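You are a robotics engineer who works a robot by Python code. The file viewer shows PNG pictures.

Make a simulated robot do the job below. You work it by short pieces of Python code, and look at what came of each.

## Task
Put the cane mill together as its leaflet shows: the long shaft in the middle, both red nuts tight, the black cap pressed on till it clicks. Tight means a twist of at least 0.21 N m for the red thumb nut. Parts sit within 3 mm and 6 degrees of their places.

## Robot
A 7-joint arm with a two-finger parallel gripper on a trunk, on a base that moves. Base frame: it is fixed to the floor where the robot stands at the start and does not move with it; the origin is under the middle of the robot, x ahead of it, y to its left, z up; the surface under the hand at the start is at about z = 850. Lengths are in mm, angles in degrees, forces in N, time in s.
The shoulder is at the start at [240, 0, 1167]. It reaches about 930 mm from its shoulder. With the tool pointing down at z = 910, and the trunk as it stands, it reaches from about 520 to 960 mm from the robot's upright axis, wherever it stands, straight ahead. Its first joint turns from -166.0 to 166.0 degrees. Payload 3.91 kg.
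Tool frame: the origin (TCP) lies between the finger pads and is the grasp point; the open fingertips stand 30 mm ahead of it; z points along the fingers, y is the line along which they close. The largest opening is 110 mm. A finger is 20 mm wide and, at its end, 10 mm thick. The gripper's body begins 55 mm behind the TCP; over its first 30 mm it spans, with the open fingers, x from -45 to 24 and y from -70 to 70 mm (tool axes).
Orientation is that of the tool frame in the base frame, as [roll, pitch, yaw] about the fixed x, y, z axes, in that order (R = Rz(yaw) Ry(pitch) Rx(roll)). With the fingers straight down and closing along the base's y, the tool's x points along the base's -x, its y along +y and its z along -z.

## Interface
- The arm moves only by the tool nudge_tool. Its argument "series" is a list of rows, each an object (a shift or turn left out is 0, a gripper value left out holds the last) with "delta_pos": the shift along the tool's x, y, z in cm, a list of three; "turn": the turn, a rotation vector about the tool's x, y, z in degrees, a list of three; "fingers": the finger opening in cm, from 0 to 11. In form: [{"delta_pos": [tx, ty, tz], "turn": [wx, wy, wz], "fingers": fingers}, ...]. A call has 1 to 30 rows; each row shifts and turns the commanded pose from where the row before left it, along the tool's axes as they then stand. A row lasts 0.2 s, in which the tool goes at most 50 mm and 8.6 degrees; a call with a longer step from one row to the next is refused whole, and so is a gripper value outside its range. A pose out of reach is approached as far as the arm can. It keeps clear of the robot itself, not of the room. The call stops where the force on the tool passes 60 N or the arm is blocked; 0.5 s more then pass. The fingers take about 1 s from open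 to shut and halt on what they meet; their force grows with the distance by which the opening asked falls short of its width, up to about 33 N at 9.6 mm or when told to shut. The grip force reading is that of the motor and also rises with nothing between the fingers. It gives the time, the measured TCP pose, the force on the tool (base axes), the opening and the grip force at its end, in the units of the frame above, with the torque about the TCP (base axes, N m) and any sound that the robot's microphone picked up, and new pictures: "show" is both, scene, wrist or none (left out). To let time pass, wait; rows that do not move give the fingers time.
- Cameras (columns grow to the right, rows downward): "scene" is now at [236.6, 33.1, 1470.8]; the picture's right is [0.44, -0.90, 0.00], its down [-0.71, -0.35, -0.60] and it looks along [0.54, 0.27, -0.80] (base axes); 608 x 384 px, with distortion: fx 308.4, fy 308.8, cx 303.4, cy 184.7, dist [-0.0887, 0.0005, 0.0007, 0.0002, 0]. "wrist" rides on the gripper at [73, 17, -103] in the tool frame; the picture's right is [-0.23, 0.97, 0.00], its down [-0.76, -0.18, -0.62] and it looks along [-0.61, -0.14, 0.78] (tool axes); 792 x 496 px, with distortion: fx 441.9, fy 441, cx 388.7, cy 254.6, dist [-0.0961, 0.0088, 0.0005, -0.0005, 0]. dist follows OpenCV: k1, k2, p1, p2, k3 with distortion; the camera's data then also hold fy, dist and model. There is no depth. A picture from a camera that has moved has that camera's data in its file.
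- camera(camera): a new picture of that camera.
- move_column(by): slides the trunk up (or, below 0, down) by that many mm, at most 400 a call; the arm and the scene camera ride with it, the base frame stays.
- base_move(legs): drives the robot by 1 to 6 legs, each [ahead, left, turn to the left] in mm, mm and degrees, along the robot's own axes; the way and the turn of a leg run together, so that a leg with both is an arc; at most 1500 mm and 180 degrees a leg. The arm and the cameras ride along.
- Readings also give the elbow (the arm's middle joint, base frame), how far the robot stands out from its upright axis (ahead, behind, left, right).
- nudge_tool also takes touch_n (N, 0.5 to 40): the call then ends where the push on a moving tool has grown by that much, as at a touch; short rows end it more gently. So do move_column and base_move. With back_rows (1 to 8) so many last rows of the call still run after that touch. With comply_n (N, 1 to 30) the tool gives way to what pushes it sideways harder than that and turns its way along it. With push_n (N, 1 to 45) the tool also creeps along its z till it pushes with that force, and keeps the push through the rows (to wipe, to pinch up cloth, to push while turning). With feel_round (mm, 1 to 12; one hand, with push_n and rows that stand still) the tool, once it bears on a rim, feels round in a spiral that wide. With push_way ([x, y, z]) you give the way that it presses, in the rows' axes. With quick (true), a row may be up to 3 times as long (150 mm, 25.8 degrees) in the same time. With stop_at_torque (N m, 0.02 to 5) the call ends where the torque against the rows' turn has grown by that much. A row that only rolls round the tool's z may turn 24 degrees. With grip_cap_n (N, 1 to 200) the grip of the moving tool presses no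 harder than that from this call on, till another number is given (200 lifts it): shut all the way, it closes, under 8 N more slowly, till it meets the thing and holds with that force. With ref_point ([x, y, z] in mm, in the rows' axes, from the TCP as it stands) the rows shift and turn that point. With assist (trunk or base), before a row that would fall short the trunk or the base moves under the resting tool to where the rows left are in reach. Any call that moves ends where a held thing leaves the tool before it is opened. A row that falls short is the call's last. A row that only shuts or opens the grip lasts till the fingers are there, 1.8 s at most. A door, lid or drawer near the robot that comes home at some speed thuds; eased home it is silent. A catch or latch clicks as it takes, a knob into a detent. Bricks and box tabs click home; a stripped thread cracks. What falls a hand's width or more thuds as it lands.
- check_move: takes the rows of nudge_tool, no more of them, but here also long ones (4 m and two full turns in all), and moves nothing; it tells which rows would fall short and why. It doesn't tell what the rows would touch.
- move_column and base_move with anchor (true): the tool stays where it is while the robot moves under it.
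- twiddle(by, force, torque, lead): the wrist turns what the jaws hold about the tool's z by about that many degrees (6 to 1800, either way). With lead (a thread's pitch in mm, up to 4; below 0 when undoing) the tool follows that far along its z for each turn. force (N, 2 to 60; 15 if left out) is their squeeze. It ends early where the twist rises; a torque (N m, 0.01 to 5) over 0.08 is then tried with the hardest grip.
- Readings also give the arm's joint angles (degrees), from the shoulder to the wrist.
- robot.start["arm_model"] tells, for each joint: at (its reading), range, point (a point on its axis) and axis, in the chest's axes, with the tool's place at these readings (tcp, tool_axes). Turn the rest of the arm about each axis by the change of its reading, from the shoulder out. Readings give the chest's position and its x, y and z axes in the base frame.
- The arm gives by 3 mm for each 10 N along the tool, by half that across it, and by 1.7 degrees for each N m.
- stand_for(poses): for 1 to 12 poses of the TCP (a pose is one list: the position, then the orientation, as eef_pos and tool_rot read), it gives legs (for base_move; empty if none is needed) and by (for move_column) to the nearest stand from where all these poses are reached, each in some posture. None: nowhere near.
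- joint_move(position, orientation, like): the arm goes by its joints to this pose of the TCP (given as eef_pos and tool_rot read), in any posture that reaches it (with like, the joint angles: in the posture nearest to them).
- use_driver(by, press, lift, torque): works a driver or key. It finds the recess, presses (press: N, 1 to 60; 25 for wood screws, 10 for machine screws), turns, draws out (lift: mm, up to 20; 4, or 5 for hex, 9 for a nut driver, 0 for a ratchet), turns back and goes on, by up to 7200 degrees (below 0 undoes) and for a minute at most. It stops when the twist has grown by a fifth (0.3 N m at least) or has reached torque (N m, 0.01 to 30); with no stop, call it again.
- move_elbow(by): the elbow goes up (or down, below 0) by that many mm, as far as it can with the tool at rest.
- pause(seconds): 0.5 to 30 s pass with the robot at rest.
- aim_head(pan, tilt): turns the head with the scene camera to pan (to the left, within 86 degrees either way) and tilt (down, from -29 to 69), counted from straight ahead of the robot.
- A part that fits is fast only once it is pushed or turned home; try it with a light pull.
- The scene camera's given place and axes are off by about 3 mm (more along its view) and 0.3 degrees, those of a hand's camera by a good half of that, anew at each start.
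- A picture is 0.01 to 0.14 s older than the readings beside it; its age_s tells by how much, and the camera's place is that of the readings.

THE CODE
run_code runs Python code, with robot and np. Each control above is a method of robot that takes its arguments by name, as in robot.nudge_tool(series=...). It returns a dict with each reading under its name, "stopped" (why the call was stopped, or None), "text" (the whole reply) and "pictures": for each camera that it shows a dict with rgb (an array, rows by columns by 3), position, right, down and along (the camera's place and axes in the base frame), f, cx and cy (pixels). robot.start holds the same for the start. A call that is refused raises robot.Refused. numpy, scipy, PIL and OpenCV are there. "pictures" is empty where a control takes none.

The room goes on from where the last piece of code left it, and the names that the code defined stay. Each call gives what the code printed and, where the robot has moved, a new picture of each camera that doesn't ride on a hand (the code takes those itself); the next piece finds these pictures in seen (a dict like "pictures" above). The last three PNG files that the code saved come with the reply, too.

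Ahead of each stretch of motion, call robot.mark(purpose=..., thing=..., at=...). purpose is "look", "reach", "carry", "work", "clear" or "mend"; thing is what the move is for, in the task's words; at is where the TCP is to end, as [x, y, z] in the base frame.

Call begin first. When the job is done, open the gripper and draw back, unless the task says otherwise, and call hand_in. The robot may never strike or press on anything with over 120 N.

Request:
begin()

```text
The code runs in /workdir/runs/start0.
clock: 0.0
eef_pos: [456.7, 356.3, 1146.5]
tool_rot: [-180.0, -0.1, 179.9]
wrist_force: [-0.2, -0.4, 0.1]
ft_torque: [-0.03, -0.07, 0.01]
opening: 110.0
grip_force: 0.0
joint angles: [-3.5, 94.6, -64.1, 113.0, 105.2, -111.7, 120.5]
elbow: [594.7, 53.8, 1215.9]
trunk travel left (down, up): [-682.0, 0.0]
robot x, y, heading: [3.2, 0.7, -0.0]
stands out: [661.0, 340.0, 426.0, 340.0]
chest position: [139.7, -0.7, 1166.8]
chest axes: [[1.0, 0.0, 0.0], [0.0, 1.0, 0.0], [0.0, 0.0, 1.0]]
head pan, tilt: [26.4, 52.8]
at 0 s; pictures: scene
```

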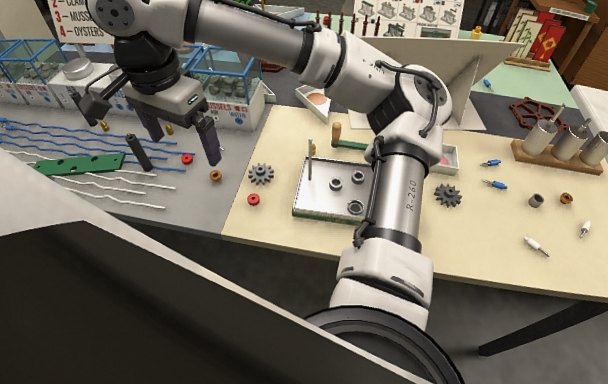

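```python
from PIL import Image
import cv2, json
print({k:v for k,v in robot.start.items() if k not in ('pictures','text')})
def save(p,name,s=1,crop=None):
    im=Image.fromarray(p['rgb'])
    if crop: im=im.crop(crop)
    if s!=1: im=im.resize((int(im.width*s),int(im.height*s)),Image.LANCZOS)
    im.save(name)
r=robot.camera(camera='scene'); S0=r['pictures']['scene']
print({k:v for k,v in S0.items() if k!='rgb'})
r=robot.camera(camera='wrist'); W0=r['pictures']['wrist']
print({k:v for k,v in W0.items() if k!='rgb'})
save(S0,'s0.png',3); save(W0,'w0.png',2)
```

```text
{'stopped': None, 'clock': 0.0, 'eef_pos': [456.7, 356.3, 1146.5], 'tool_rot': [-180.0, -0.1, 179.9], 'wrist_force': [-0.2, -0.4, 0.1], 'ft_torque': [-0.03, -0.07, 0.01], 'opening': 110.0, 'grip_force': 0.0, 'joint angles': [-3.5, 94.6, -64.1, 113.0, 105.2, -111.7, 120.5], 'elbow': [594.7, 53.8, 1215.9], 'trunk travel left (down, up)': [-682.0, 0.0], 'robot x, y, heading': [3.2, 0.7, -0.0], 'stands out': [661.0, 340.0, 426.0, 340.0], 'chest position': [139.7, -0.7, 1166.8], 'chest axes': [[1.0, 0.0, 0.0], [0.0, 1.0, 0.0], [0.0, 0.0, 1.0]], 'head pan, tilt': [26.4, 52.8], 'arm_model': {'at': [-3.45, 94.56, -64.12, 113.01, 105.2, -111.69, 120.51], 'range': [[-164.0, 164.0], [-66.0, 124.0], [-147.0, 147.0], [2.0, 147.0], [-164.0, 164.0], [-115.0, 115.0], [-172.0, 172.0]], 'point': [[100.0, 0.0, 100.0], [100.0, 0.0, 0.0], [207.5, 6.5, 8.6], [455.1, 53.2, 44.0], [431.9, 159.8, 95.1], [316.7, 356.0, 185.5], [316.7, 355.9, 115.5]], 'axis': [[0.0, 0.0, -1.0], [0.0602, -0.9982, 0.0], [0.995, 0.06, 0.0795], [-0.0451, -0.44, 0.8969], [-0.4707, 0.8012, 0.3694], [0.8622, 0.5067, -0.0004], [-0.0003, -0.0003, -1.0]], 'slides': [False, False, False, False, False, False, False], 'tcp': [316.7, 355.9, -19.5], 'tool_axes':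 [[-1.0, 0.0012, 0.0003], [0.0012, 1.0, -0.0003], [-0.0003, -0.0003, -1.0]]}}
{'position': array([ 236.6,   33.1, 1470.8]), 'right': array([ 0.4443, -0.8959,  0.    ]), 'down': array([-0.7137, -0.3539, -0.6044]), 'along': array([ 0.5415,  0.2685, -0.7967]), 'f': 308.4, 'cx': 303.4, 'cy': 184.7, 'fy': 308.8, 'dist': array([-0.0887,  0.0005,  0.0007,  0.0002,  0.    ]), 'model': 'radial', 'age_s': 0.076}
{'position': array([ 385.5,  373.5, 1252.1]), 'right': array([2.290e-01, 9.735e-01, 8.000e-04]), 'down': array([ 0.7611, -0.1795,  0.6234]), 'along': array([ 0.6069, -0.1422, -0.782 ]), 'f': 441.9, 'cx': 388.7, 'cy': 254.6, 'fy': 441.0, 'dist': array([-0.0961,  0.0088,  0.0005, -0.0005,  0.    ]), 'model': 'radial', 'age_s': 0.068}
at 0 s; pictures: s0.png, w0.png
```

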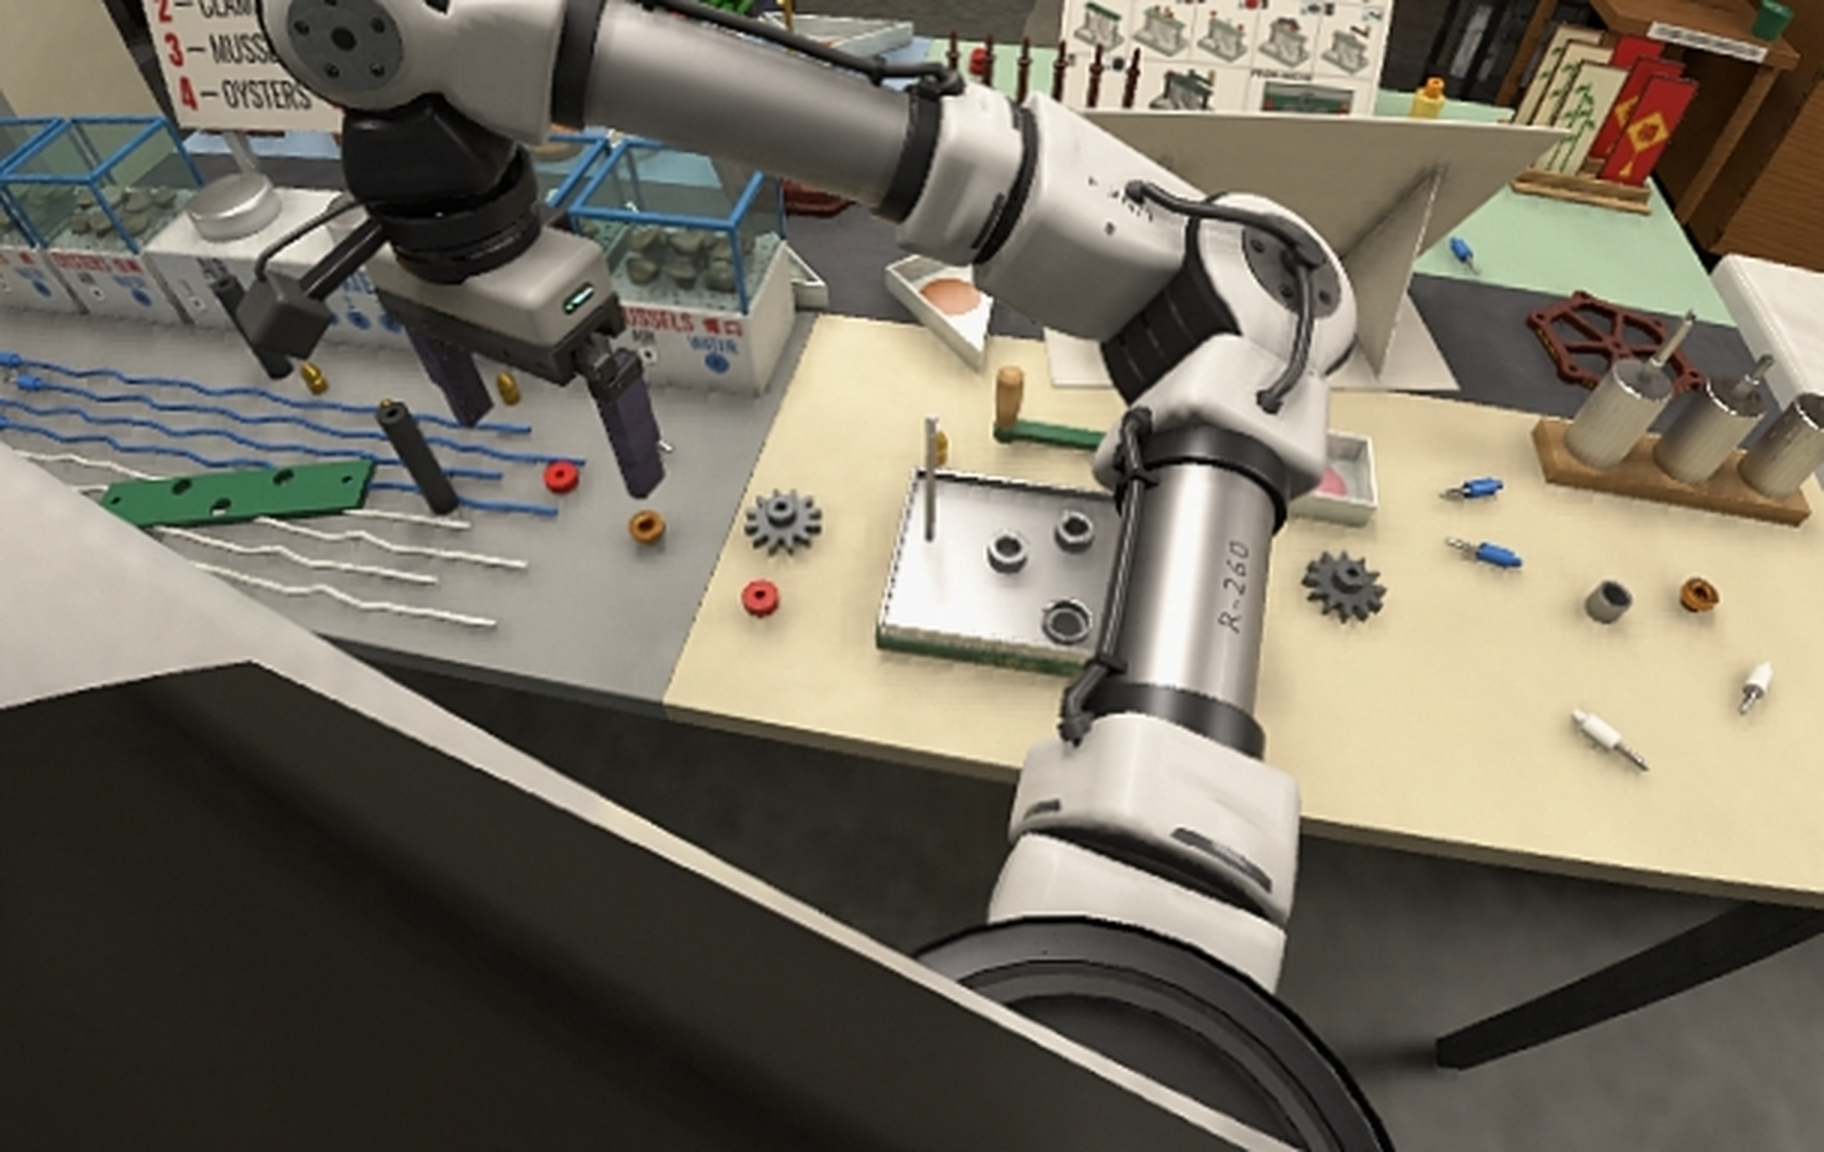

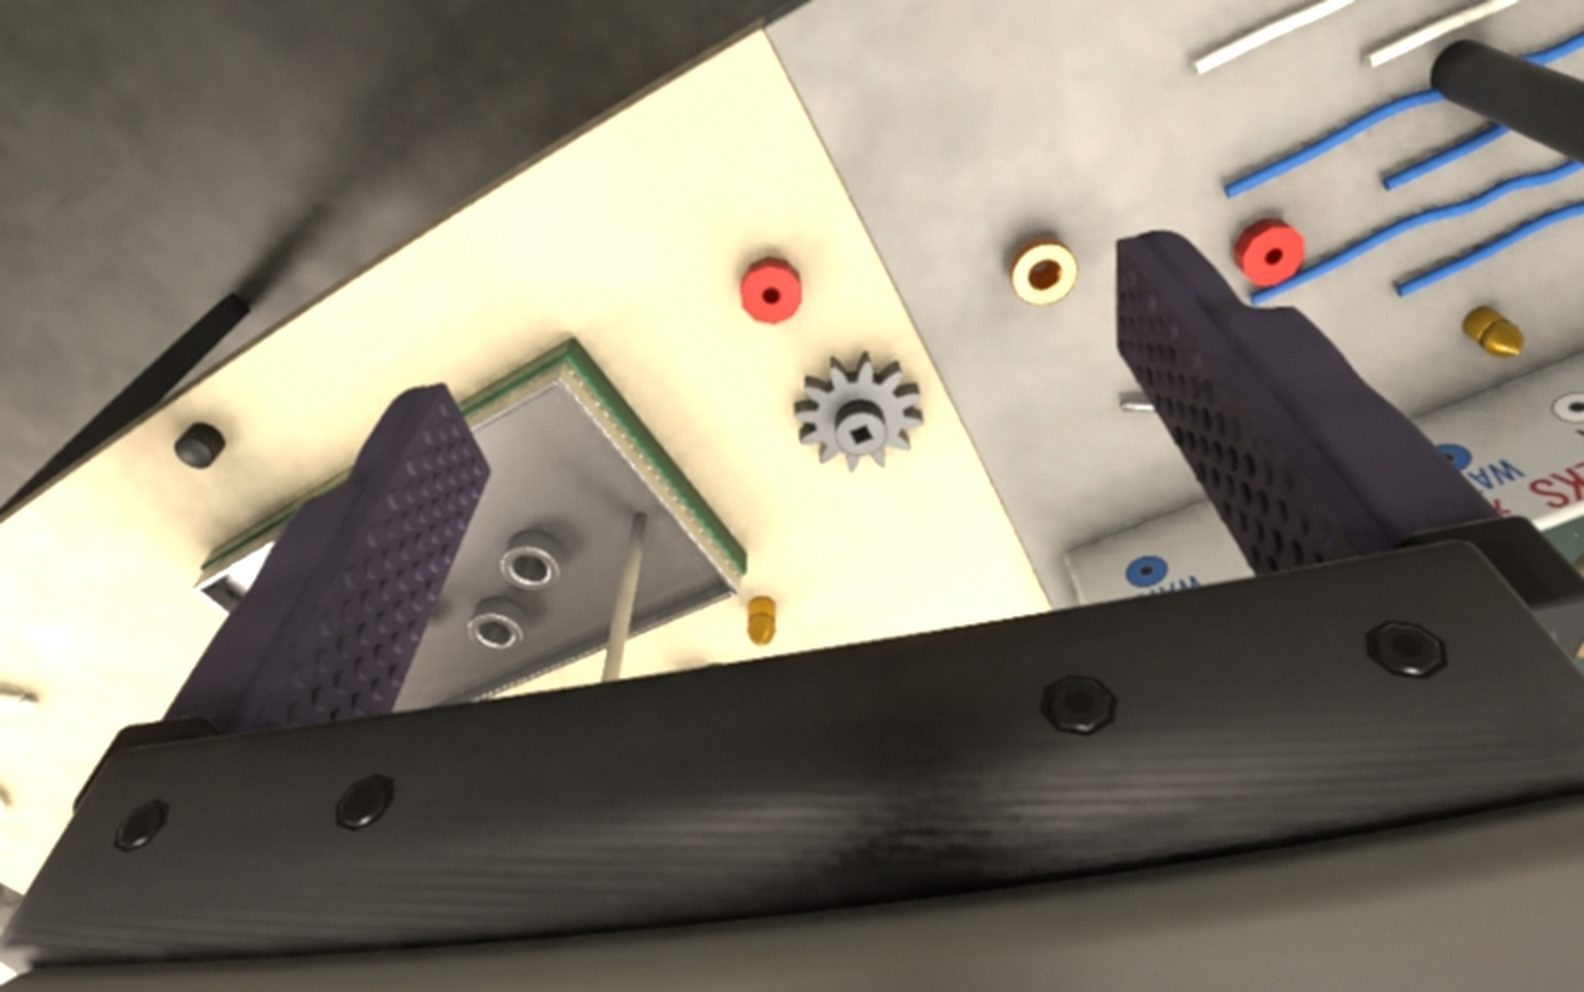

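```python
robot.mark(purpose='look',thing='leaflet',at=[456.7,356.3,1146.5])
r=robot.aim_head(pan=5,tilt=28); S1=r['pictures']['scene']
print(r['text'])
save(S1,'s1.png',3)
```

```text
clock: 1.3
eef_pos: [456.7, 356.3, 1146.5]
tool_rot: [-180.0, -0.1, 179.9]
wrist_force: [-0.1, -0.5, 0.4]
ft_torque: [-0.01, 0.01, 0.01]
opening: 110.0
grip_force: 0.1
joint angles: [-3.4, 94.6, -64.1, 113.0, 105.2, -111.7, 120.5]
elbow: [594.7, 53.8, 1215.9]
trunk travel left (down, up): [-682.0, 0.0]
robot x, y, heading: [3.2, 0.7, -0.0]
stands out: [661.0, 340.0, 426.0, 340.0]
chest position: [139.7, -0.7, 1166.8]
chest axes: [[1.0, 0.0, 0.0], [0.0, 1.0, 0.0], [0.0, 0.0, 1.0]]
head pan, tilt: [5.0, 27.9]
at 1 s; pictures: scene, s1.png
```

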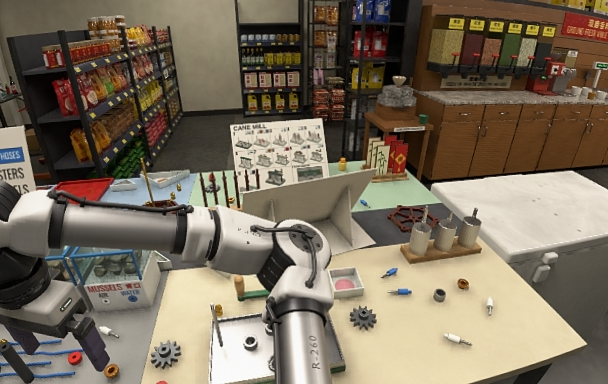

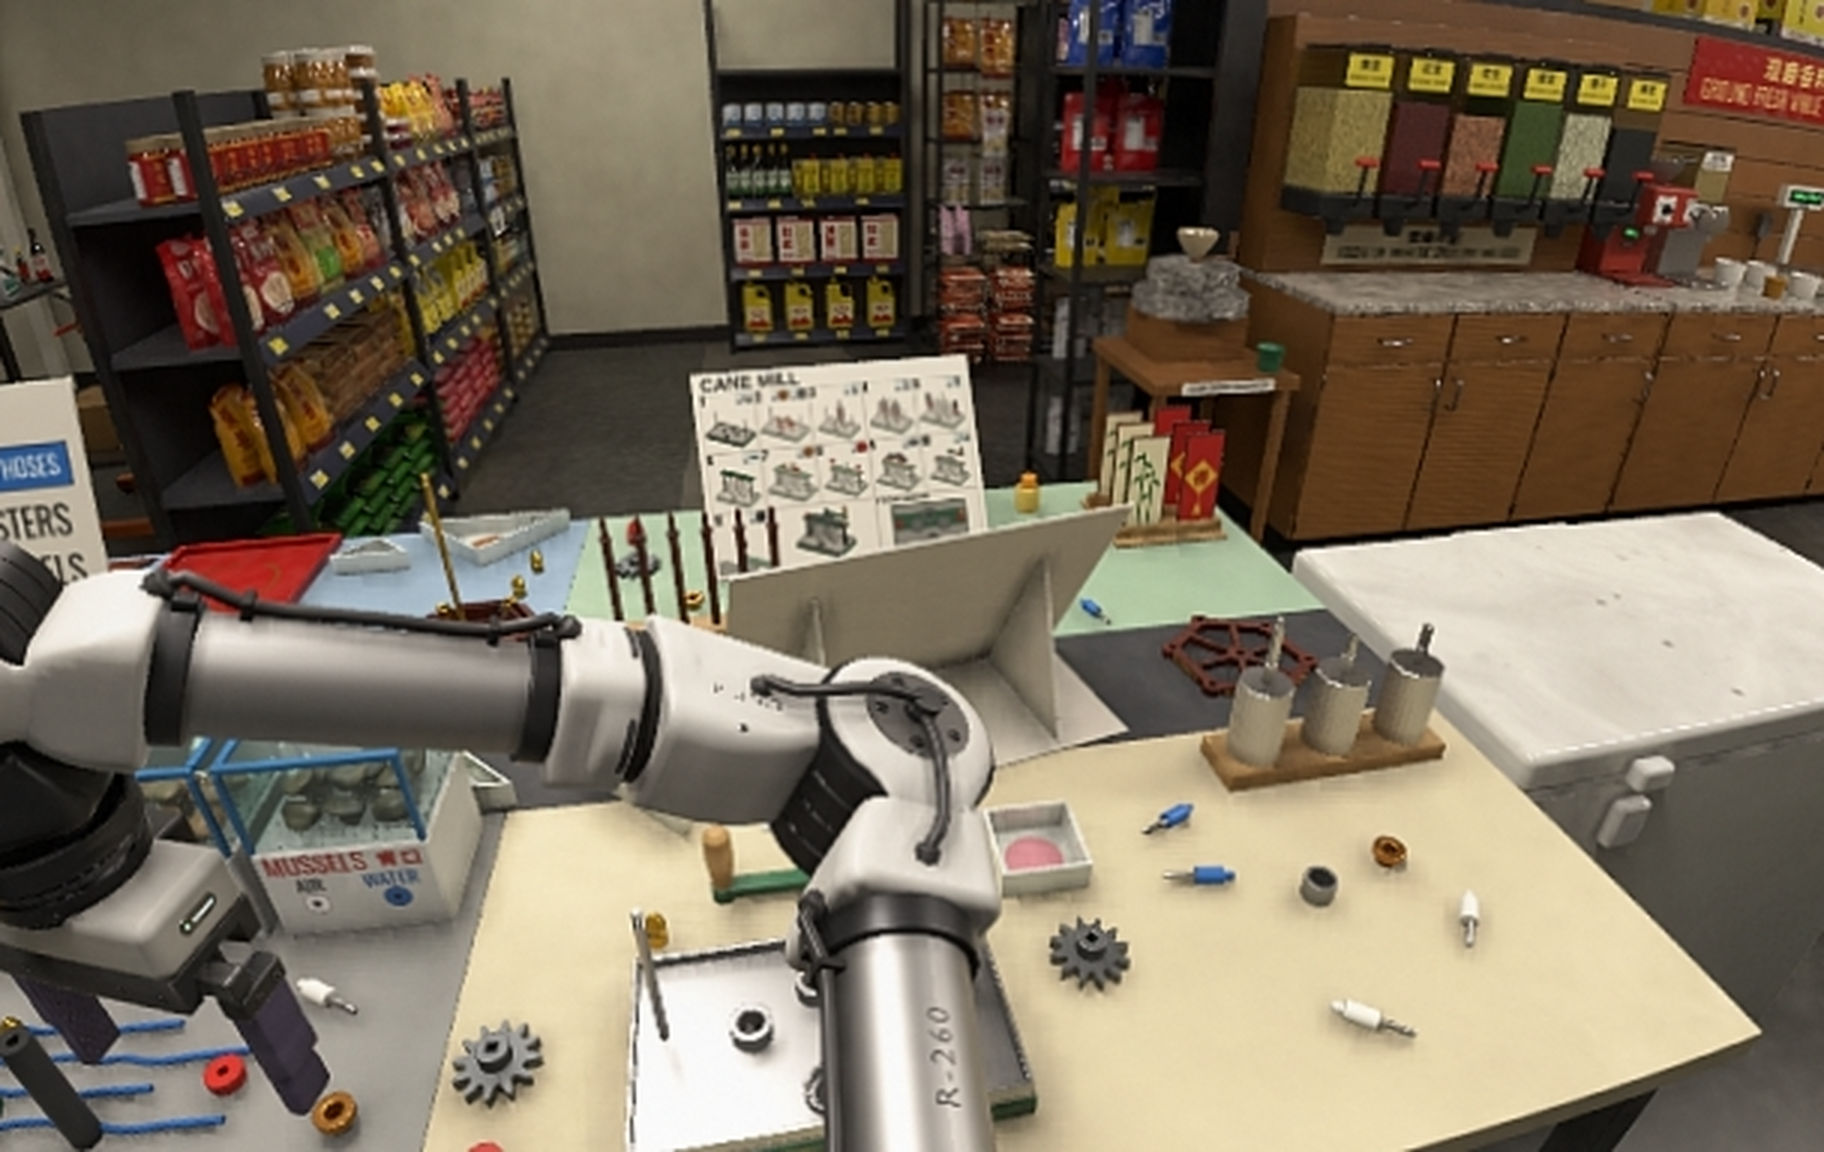

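```python
def avg(cam,n=6):
    ps=[robot.camera(camera=cam)['pictures'][cam] for i in range(n)]
    p=dict(ps[-1]); p['rgb']=np.mean([q['rgb'].astype(float) for q in ps],0).round().astype(np.uint8); return p
S1=avg('scene',8)
save(S1,'s1z.png',14,crop=(222,112,338,198))
def ray(p,u,v):
    K=np.array([[p['f'],0,p['cx']],[0,p['fy'],p['cy']],[0,0,1.]])
    x,y=cv2.undistortPointsIter(np.array([[[u,v]]],float),K,np.array(p['dist'],float),None,None,(3,50,1e-9))[0,0]
    d=np.array(p['along'])+x*np.array(p['right'])+y*np.array(p['down'])
    return np.array(p['position'],float),d/np.linalg.norm(d)
def onz(p,u,v,z=850):
    o,d=ray(p,u,v); return o+d*(z-o[2])/d[2]
def proj(p,P):
    P=np.atleast_2d(np.array(P,float))-p['position']
    Z=P@p['along']; x=P@p['right']/Z; y=P@p['down']/Z
    k1,k2,p1,p2,k3=p['dist']; r2=x*x+y*y; f=1+k1*r2+k2*r2**2+k3*r2**3
    xd=x*f+2*p1*x*y+p2*(r2+2*x*x); yd=y*f+p1*(r2+2*y*y)+2*p2*x*y
    return np.squeeze(np.stack([xd*p['f']+p['cx'],yd*p['fy']+p['cy']],1))
def tri(obs):
    A=np.zeros((3,3)); b=np.zeros(3)
    for p,u,v in obs:
        o,d=ray(p,u,v); M=np.eye(3)-np.outer(d,d); A+=M; b+=M@o
    X=np.linalg.solve(A,b)
    return X,[np.round(proj(p,X)-[u,v],1) for p,u,v in obs]
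def c3(x): return (x+.5)/3-.5
def c2(x): return (x+.5)/2-.5
for n,(u,v) in dict(gear=(783,520),nut1=(760,598),nut2=(560,476),bush=(646,526),gear2=(1343,586),sleeve=(1607,603),bush2=(1699,596),basefl=(878,648),post=(442,505),post2=(278,372),plateR=(368,485),plateL=(110,505),crank=(1005,437),sock1=(1007,560),sock2=(1074,535),sock3=(1066,625),rod=(930,540),r1=(1590,455),r2=(1690,470),r3=(1775,490)).items():
    print(n,onz(S0,c3(u),c3(v)).round())
print(tri([(S0,c3(760),c3(596)),(W0,c2(771),c2(295))]))
print(tri([(S0,c3(562),c3(473)),(W0,c2(1274),c2(256))]))
print(tri([(S0,c3(667),c3(703)),(W0,c2(765),c2(28))]))
for u,v in [(1130,545),(1220,530),(1020,512),(990,560),(725,590),(1125,732),(1000,765)]: print(onz(S1,c3(u),c3(v)).round())
```

```text
gear [643. 359. 850.]
nut1 [564. 333. 850.]
nut2 [597. 570. 850.]
bush [585. 463. 850.]
gear2 [790. -96. 850.]
sleeve [ 878. -314.  850.]
bush2 [ 926. -397.  850.]
basefl [565. 225. 850.]
post [522. 647. 850.]
post2 [579. 948. 850.]
plateR [508. 730. 850.]
plateL [372. 957. 850.]
crank [822. 225. 850.]
sock1 [690. 168. 850.]
sock2 [740. 127. 850.]
sock3 [651. 100. 850.]
rod [680. 235. 850.]
r1 [1063. -296.  850.]
r2 [1093. -397.  850.]
r3 [1111. -486.  850.]
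(array([560.64948791, 329.20295136, 860.71161139]), [array([ 0., -0.]), array([-0.1, -0.2])])
(array([603.65048633, 577.13157373, 842.71521632]), [array([-0.3,  0.4]), array([-0.1,  1.4])])
(array([452.03629394, 352.26822165, 838.14960596]), [array([-0.9,  0.8]), array([-0.4,  3.5])])
[1559. -219.  850.]
[1626. -372.  850.]
[1664.  -50.  850.]
[1490.   -2.  850.]
[1367.  371.  850.]
[1095. -159.  850.]
[1029.  -19.  850.]
at 1 s; pictures: s1z.png
```

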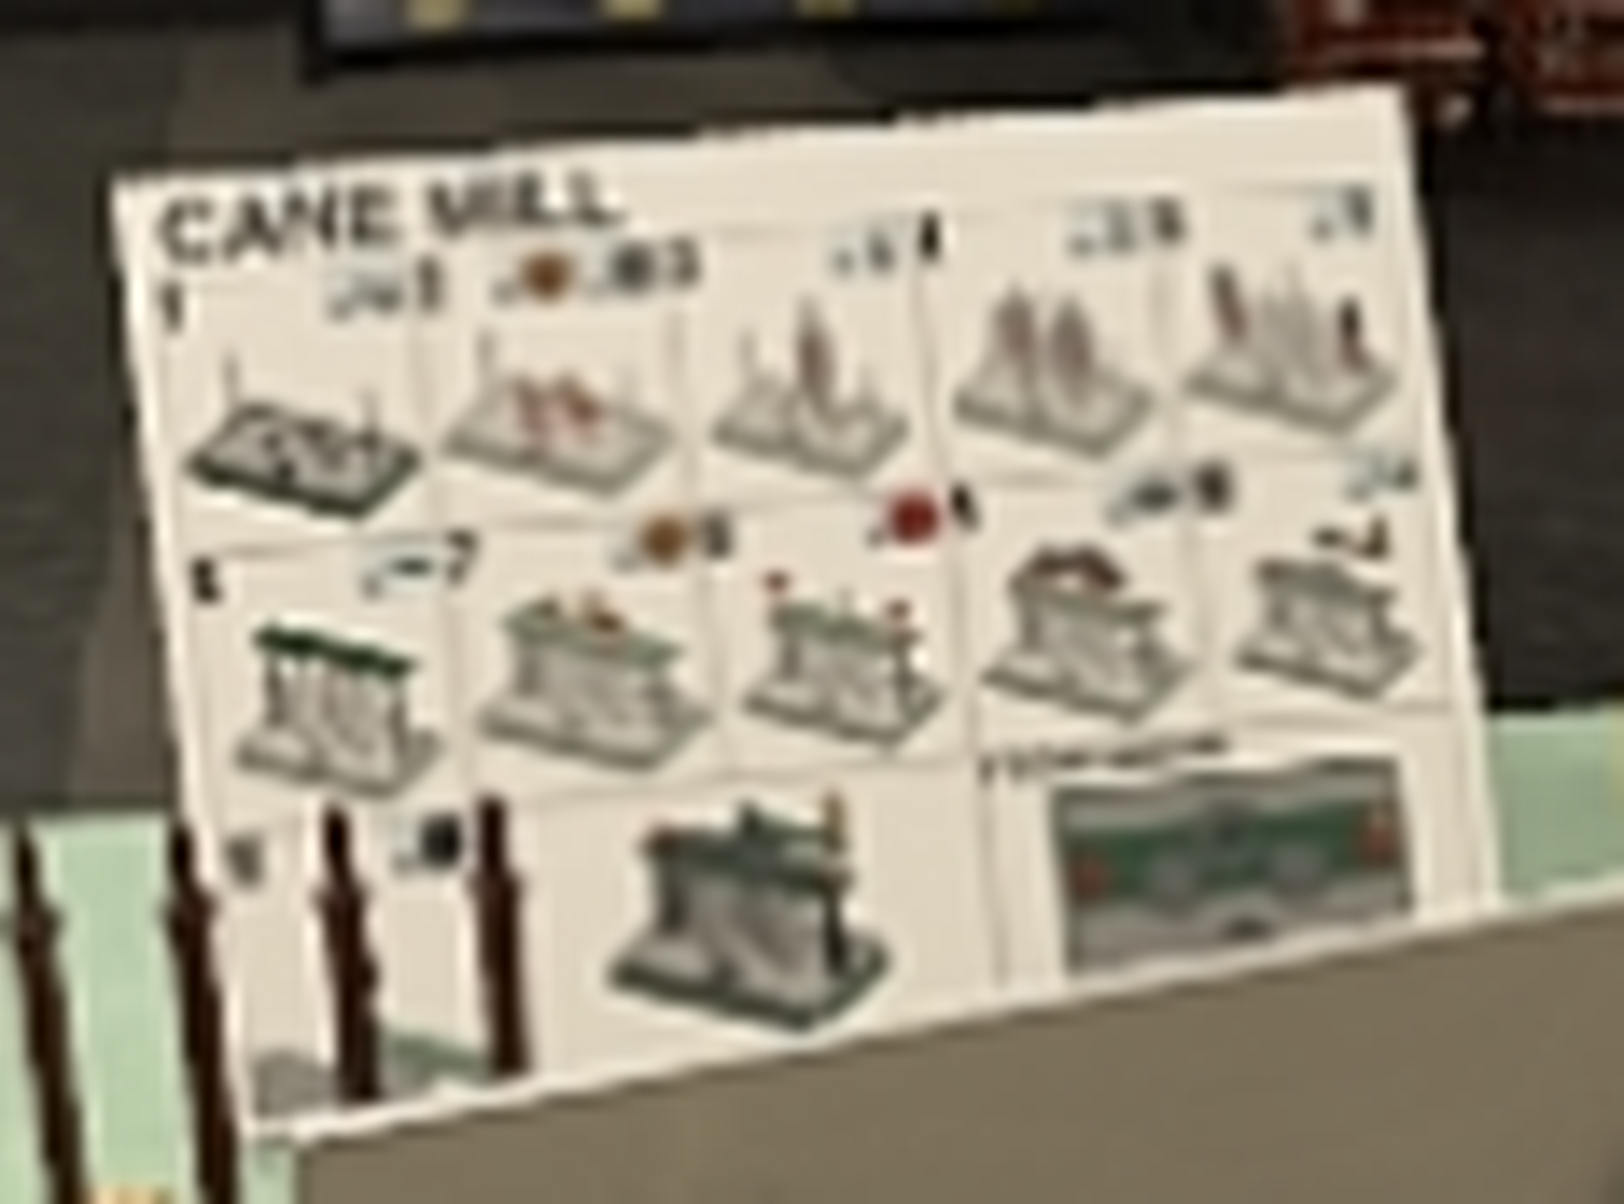

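```python
robot.mark(purpose='look',thing='cane mill parts',at=[456.7,356.3,1146.5])
r=robot.aim_head(pan=55,tilt=32); S2=avg('scene',4)
save(S2,'s2.png',3)
r=robot.aim_head(pan=-20,tilt=42); S3=avg('scene',4)
save(S3,'s3.png',3)
```

```text
at 5 s; pictures: scene, s2.png, s3.png
```

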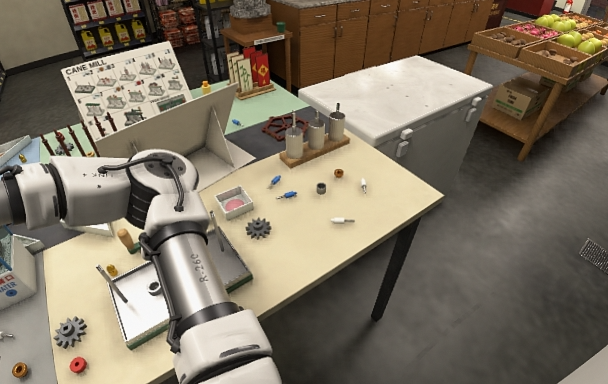

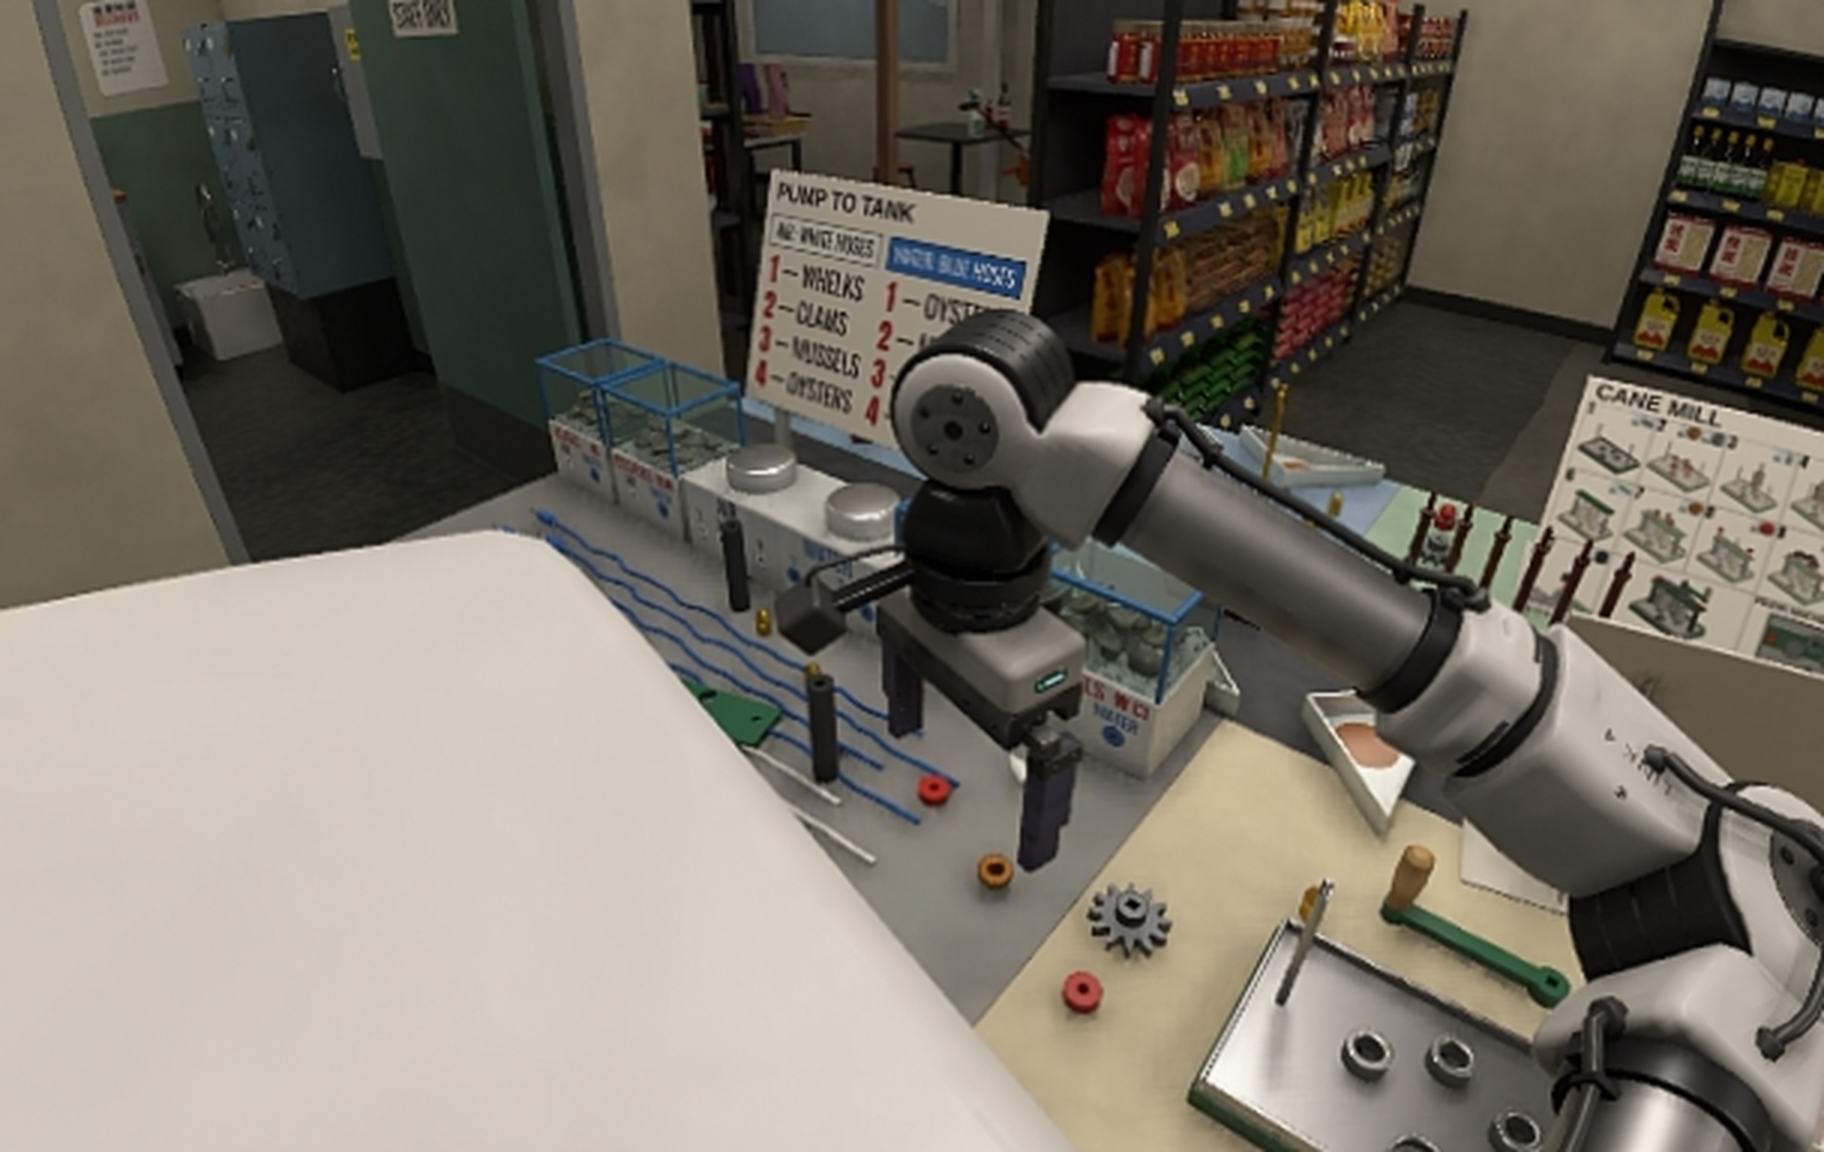

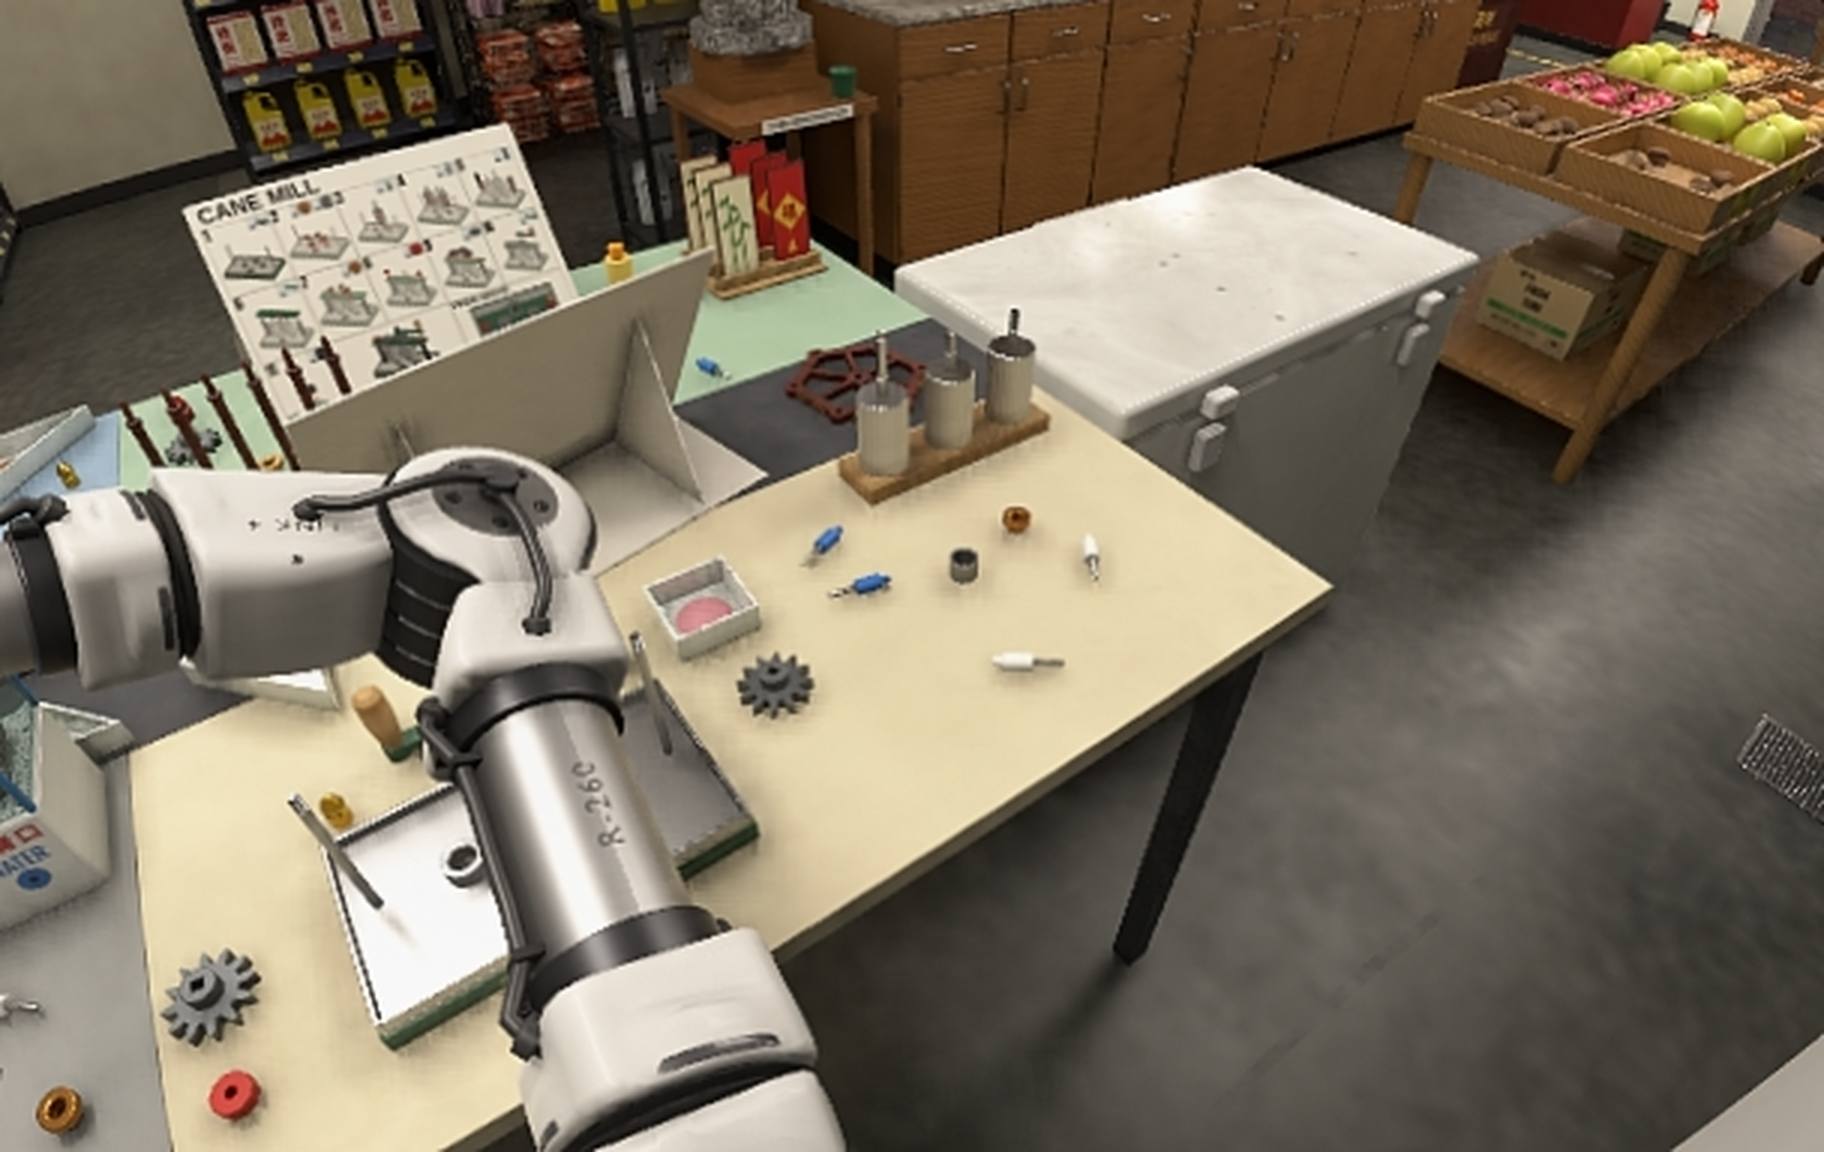

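```python
def ortho(p,x0,x1,y0,y1,z=850,s=1.0,grid=100):
    xs=np.arange(x1,x0,-1/s); ys=np.arange(y1,y0,-1/s)
    X,Y=np.meshgrid(xs,ys,indexing='ij'); P=np.stack([X.ravel(),Y.ravel(),np.full(X.size,z)],1)
    uv=proj(p,P).astype(np.float32)
    Q=P-p['position']; Z=Q@p['along']; rr=np.hypot(Q@p['right'],Q@p['down'])/np.maximum(Z,1e-6)
    uv[(Z<=0)|(rr>1.5)]=-10
    im=cv2.remap(p['rgb'],uv[:,0].reshape(X.shape),uv[:,1].reshape(X.shape),cv2.INTER_CUBIC)
    im=np.ascontiguousarray(im)
    if grid:
        ov=im.copy()
        for x in np.arange(np.ceil(x0/grid)*grid,x1,grid):
            r_=int(round((x1-x)*s)); cv2.line(ov,(0,r_),(im.shape[1],r_),(0,255,255),1); cv2.putText(im,str(int(x)),(2,r_-2),0,0.45,(255,0,0),1);cv2.putText(ov,str(int(x)),(2,r_-2),0,0.45,(255,0,0),1)
        for y in np.arange(np.ceil(y0/grid)*grid,y1,grid):
            c_=int(round((y1-y)*s)); cv2.line(ov,(c_,0),(c_,im.shape[0]),(0,255,255),1); cv2.putText(im,str(int(y)),(c_+2,12),0,0.45,(255,0,0),1);cv2.putText(ov,str(int(y)),(c_+2,12),0,0.45,(255,0,0),1)
        im=cv2.addWeighted(im,0.7,ov,0.3,0)
    return im
Image.fromarray(ortho(S1,200,2000,-900,1500,s=0.7)).save('o1.png')
Image.fromarray(ortho(S0,200,1300,-700,1300,s=0.85)).save('o0.png')
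save(S1,'s1z.png',12,crop=(130,150,260,225))
```

```text
at 5 s; pictures: o1.png, o0.png, s1z.png
```

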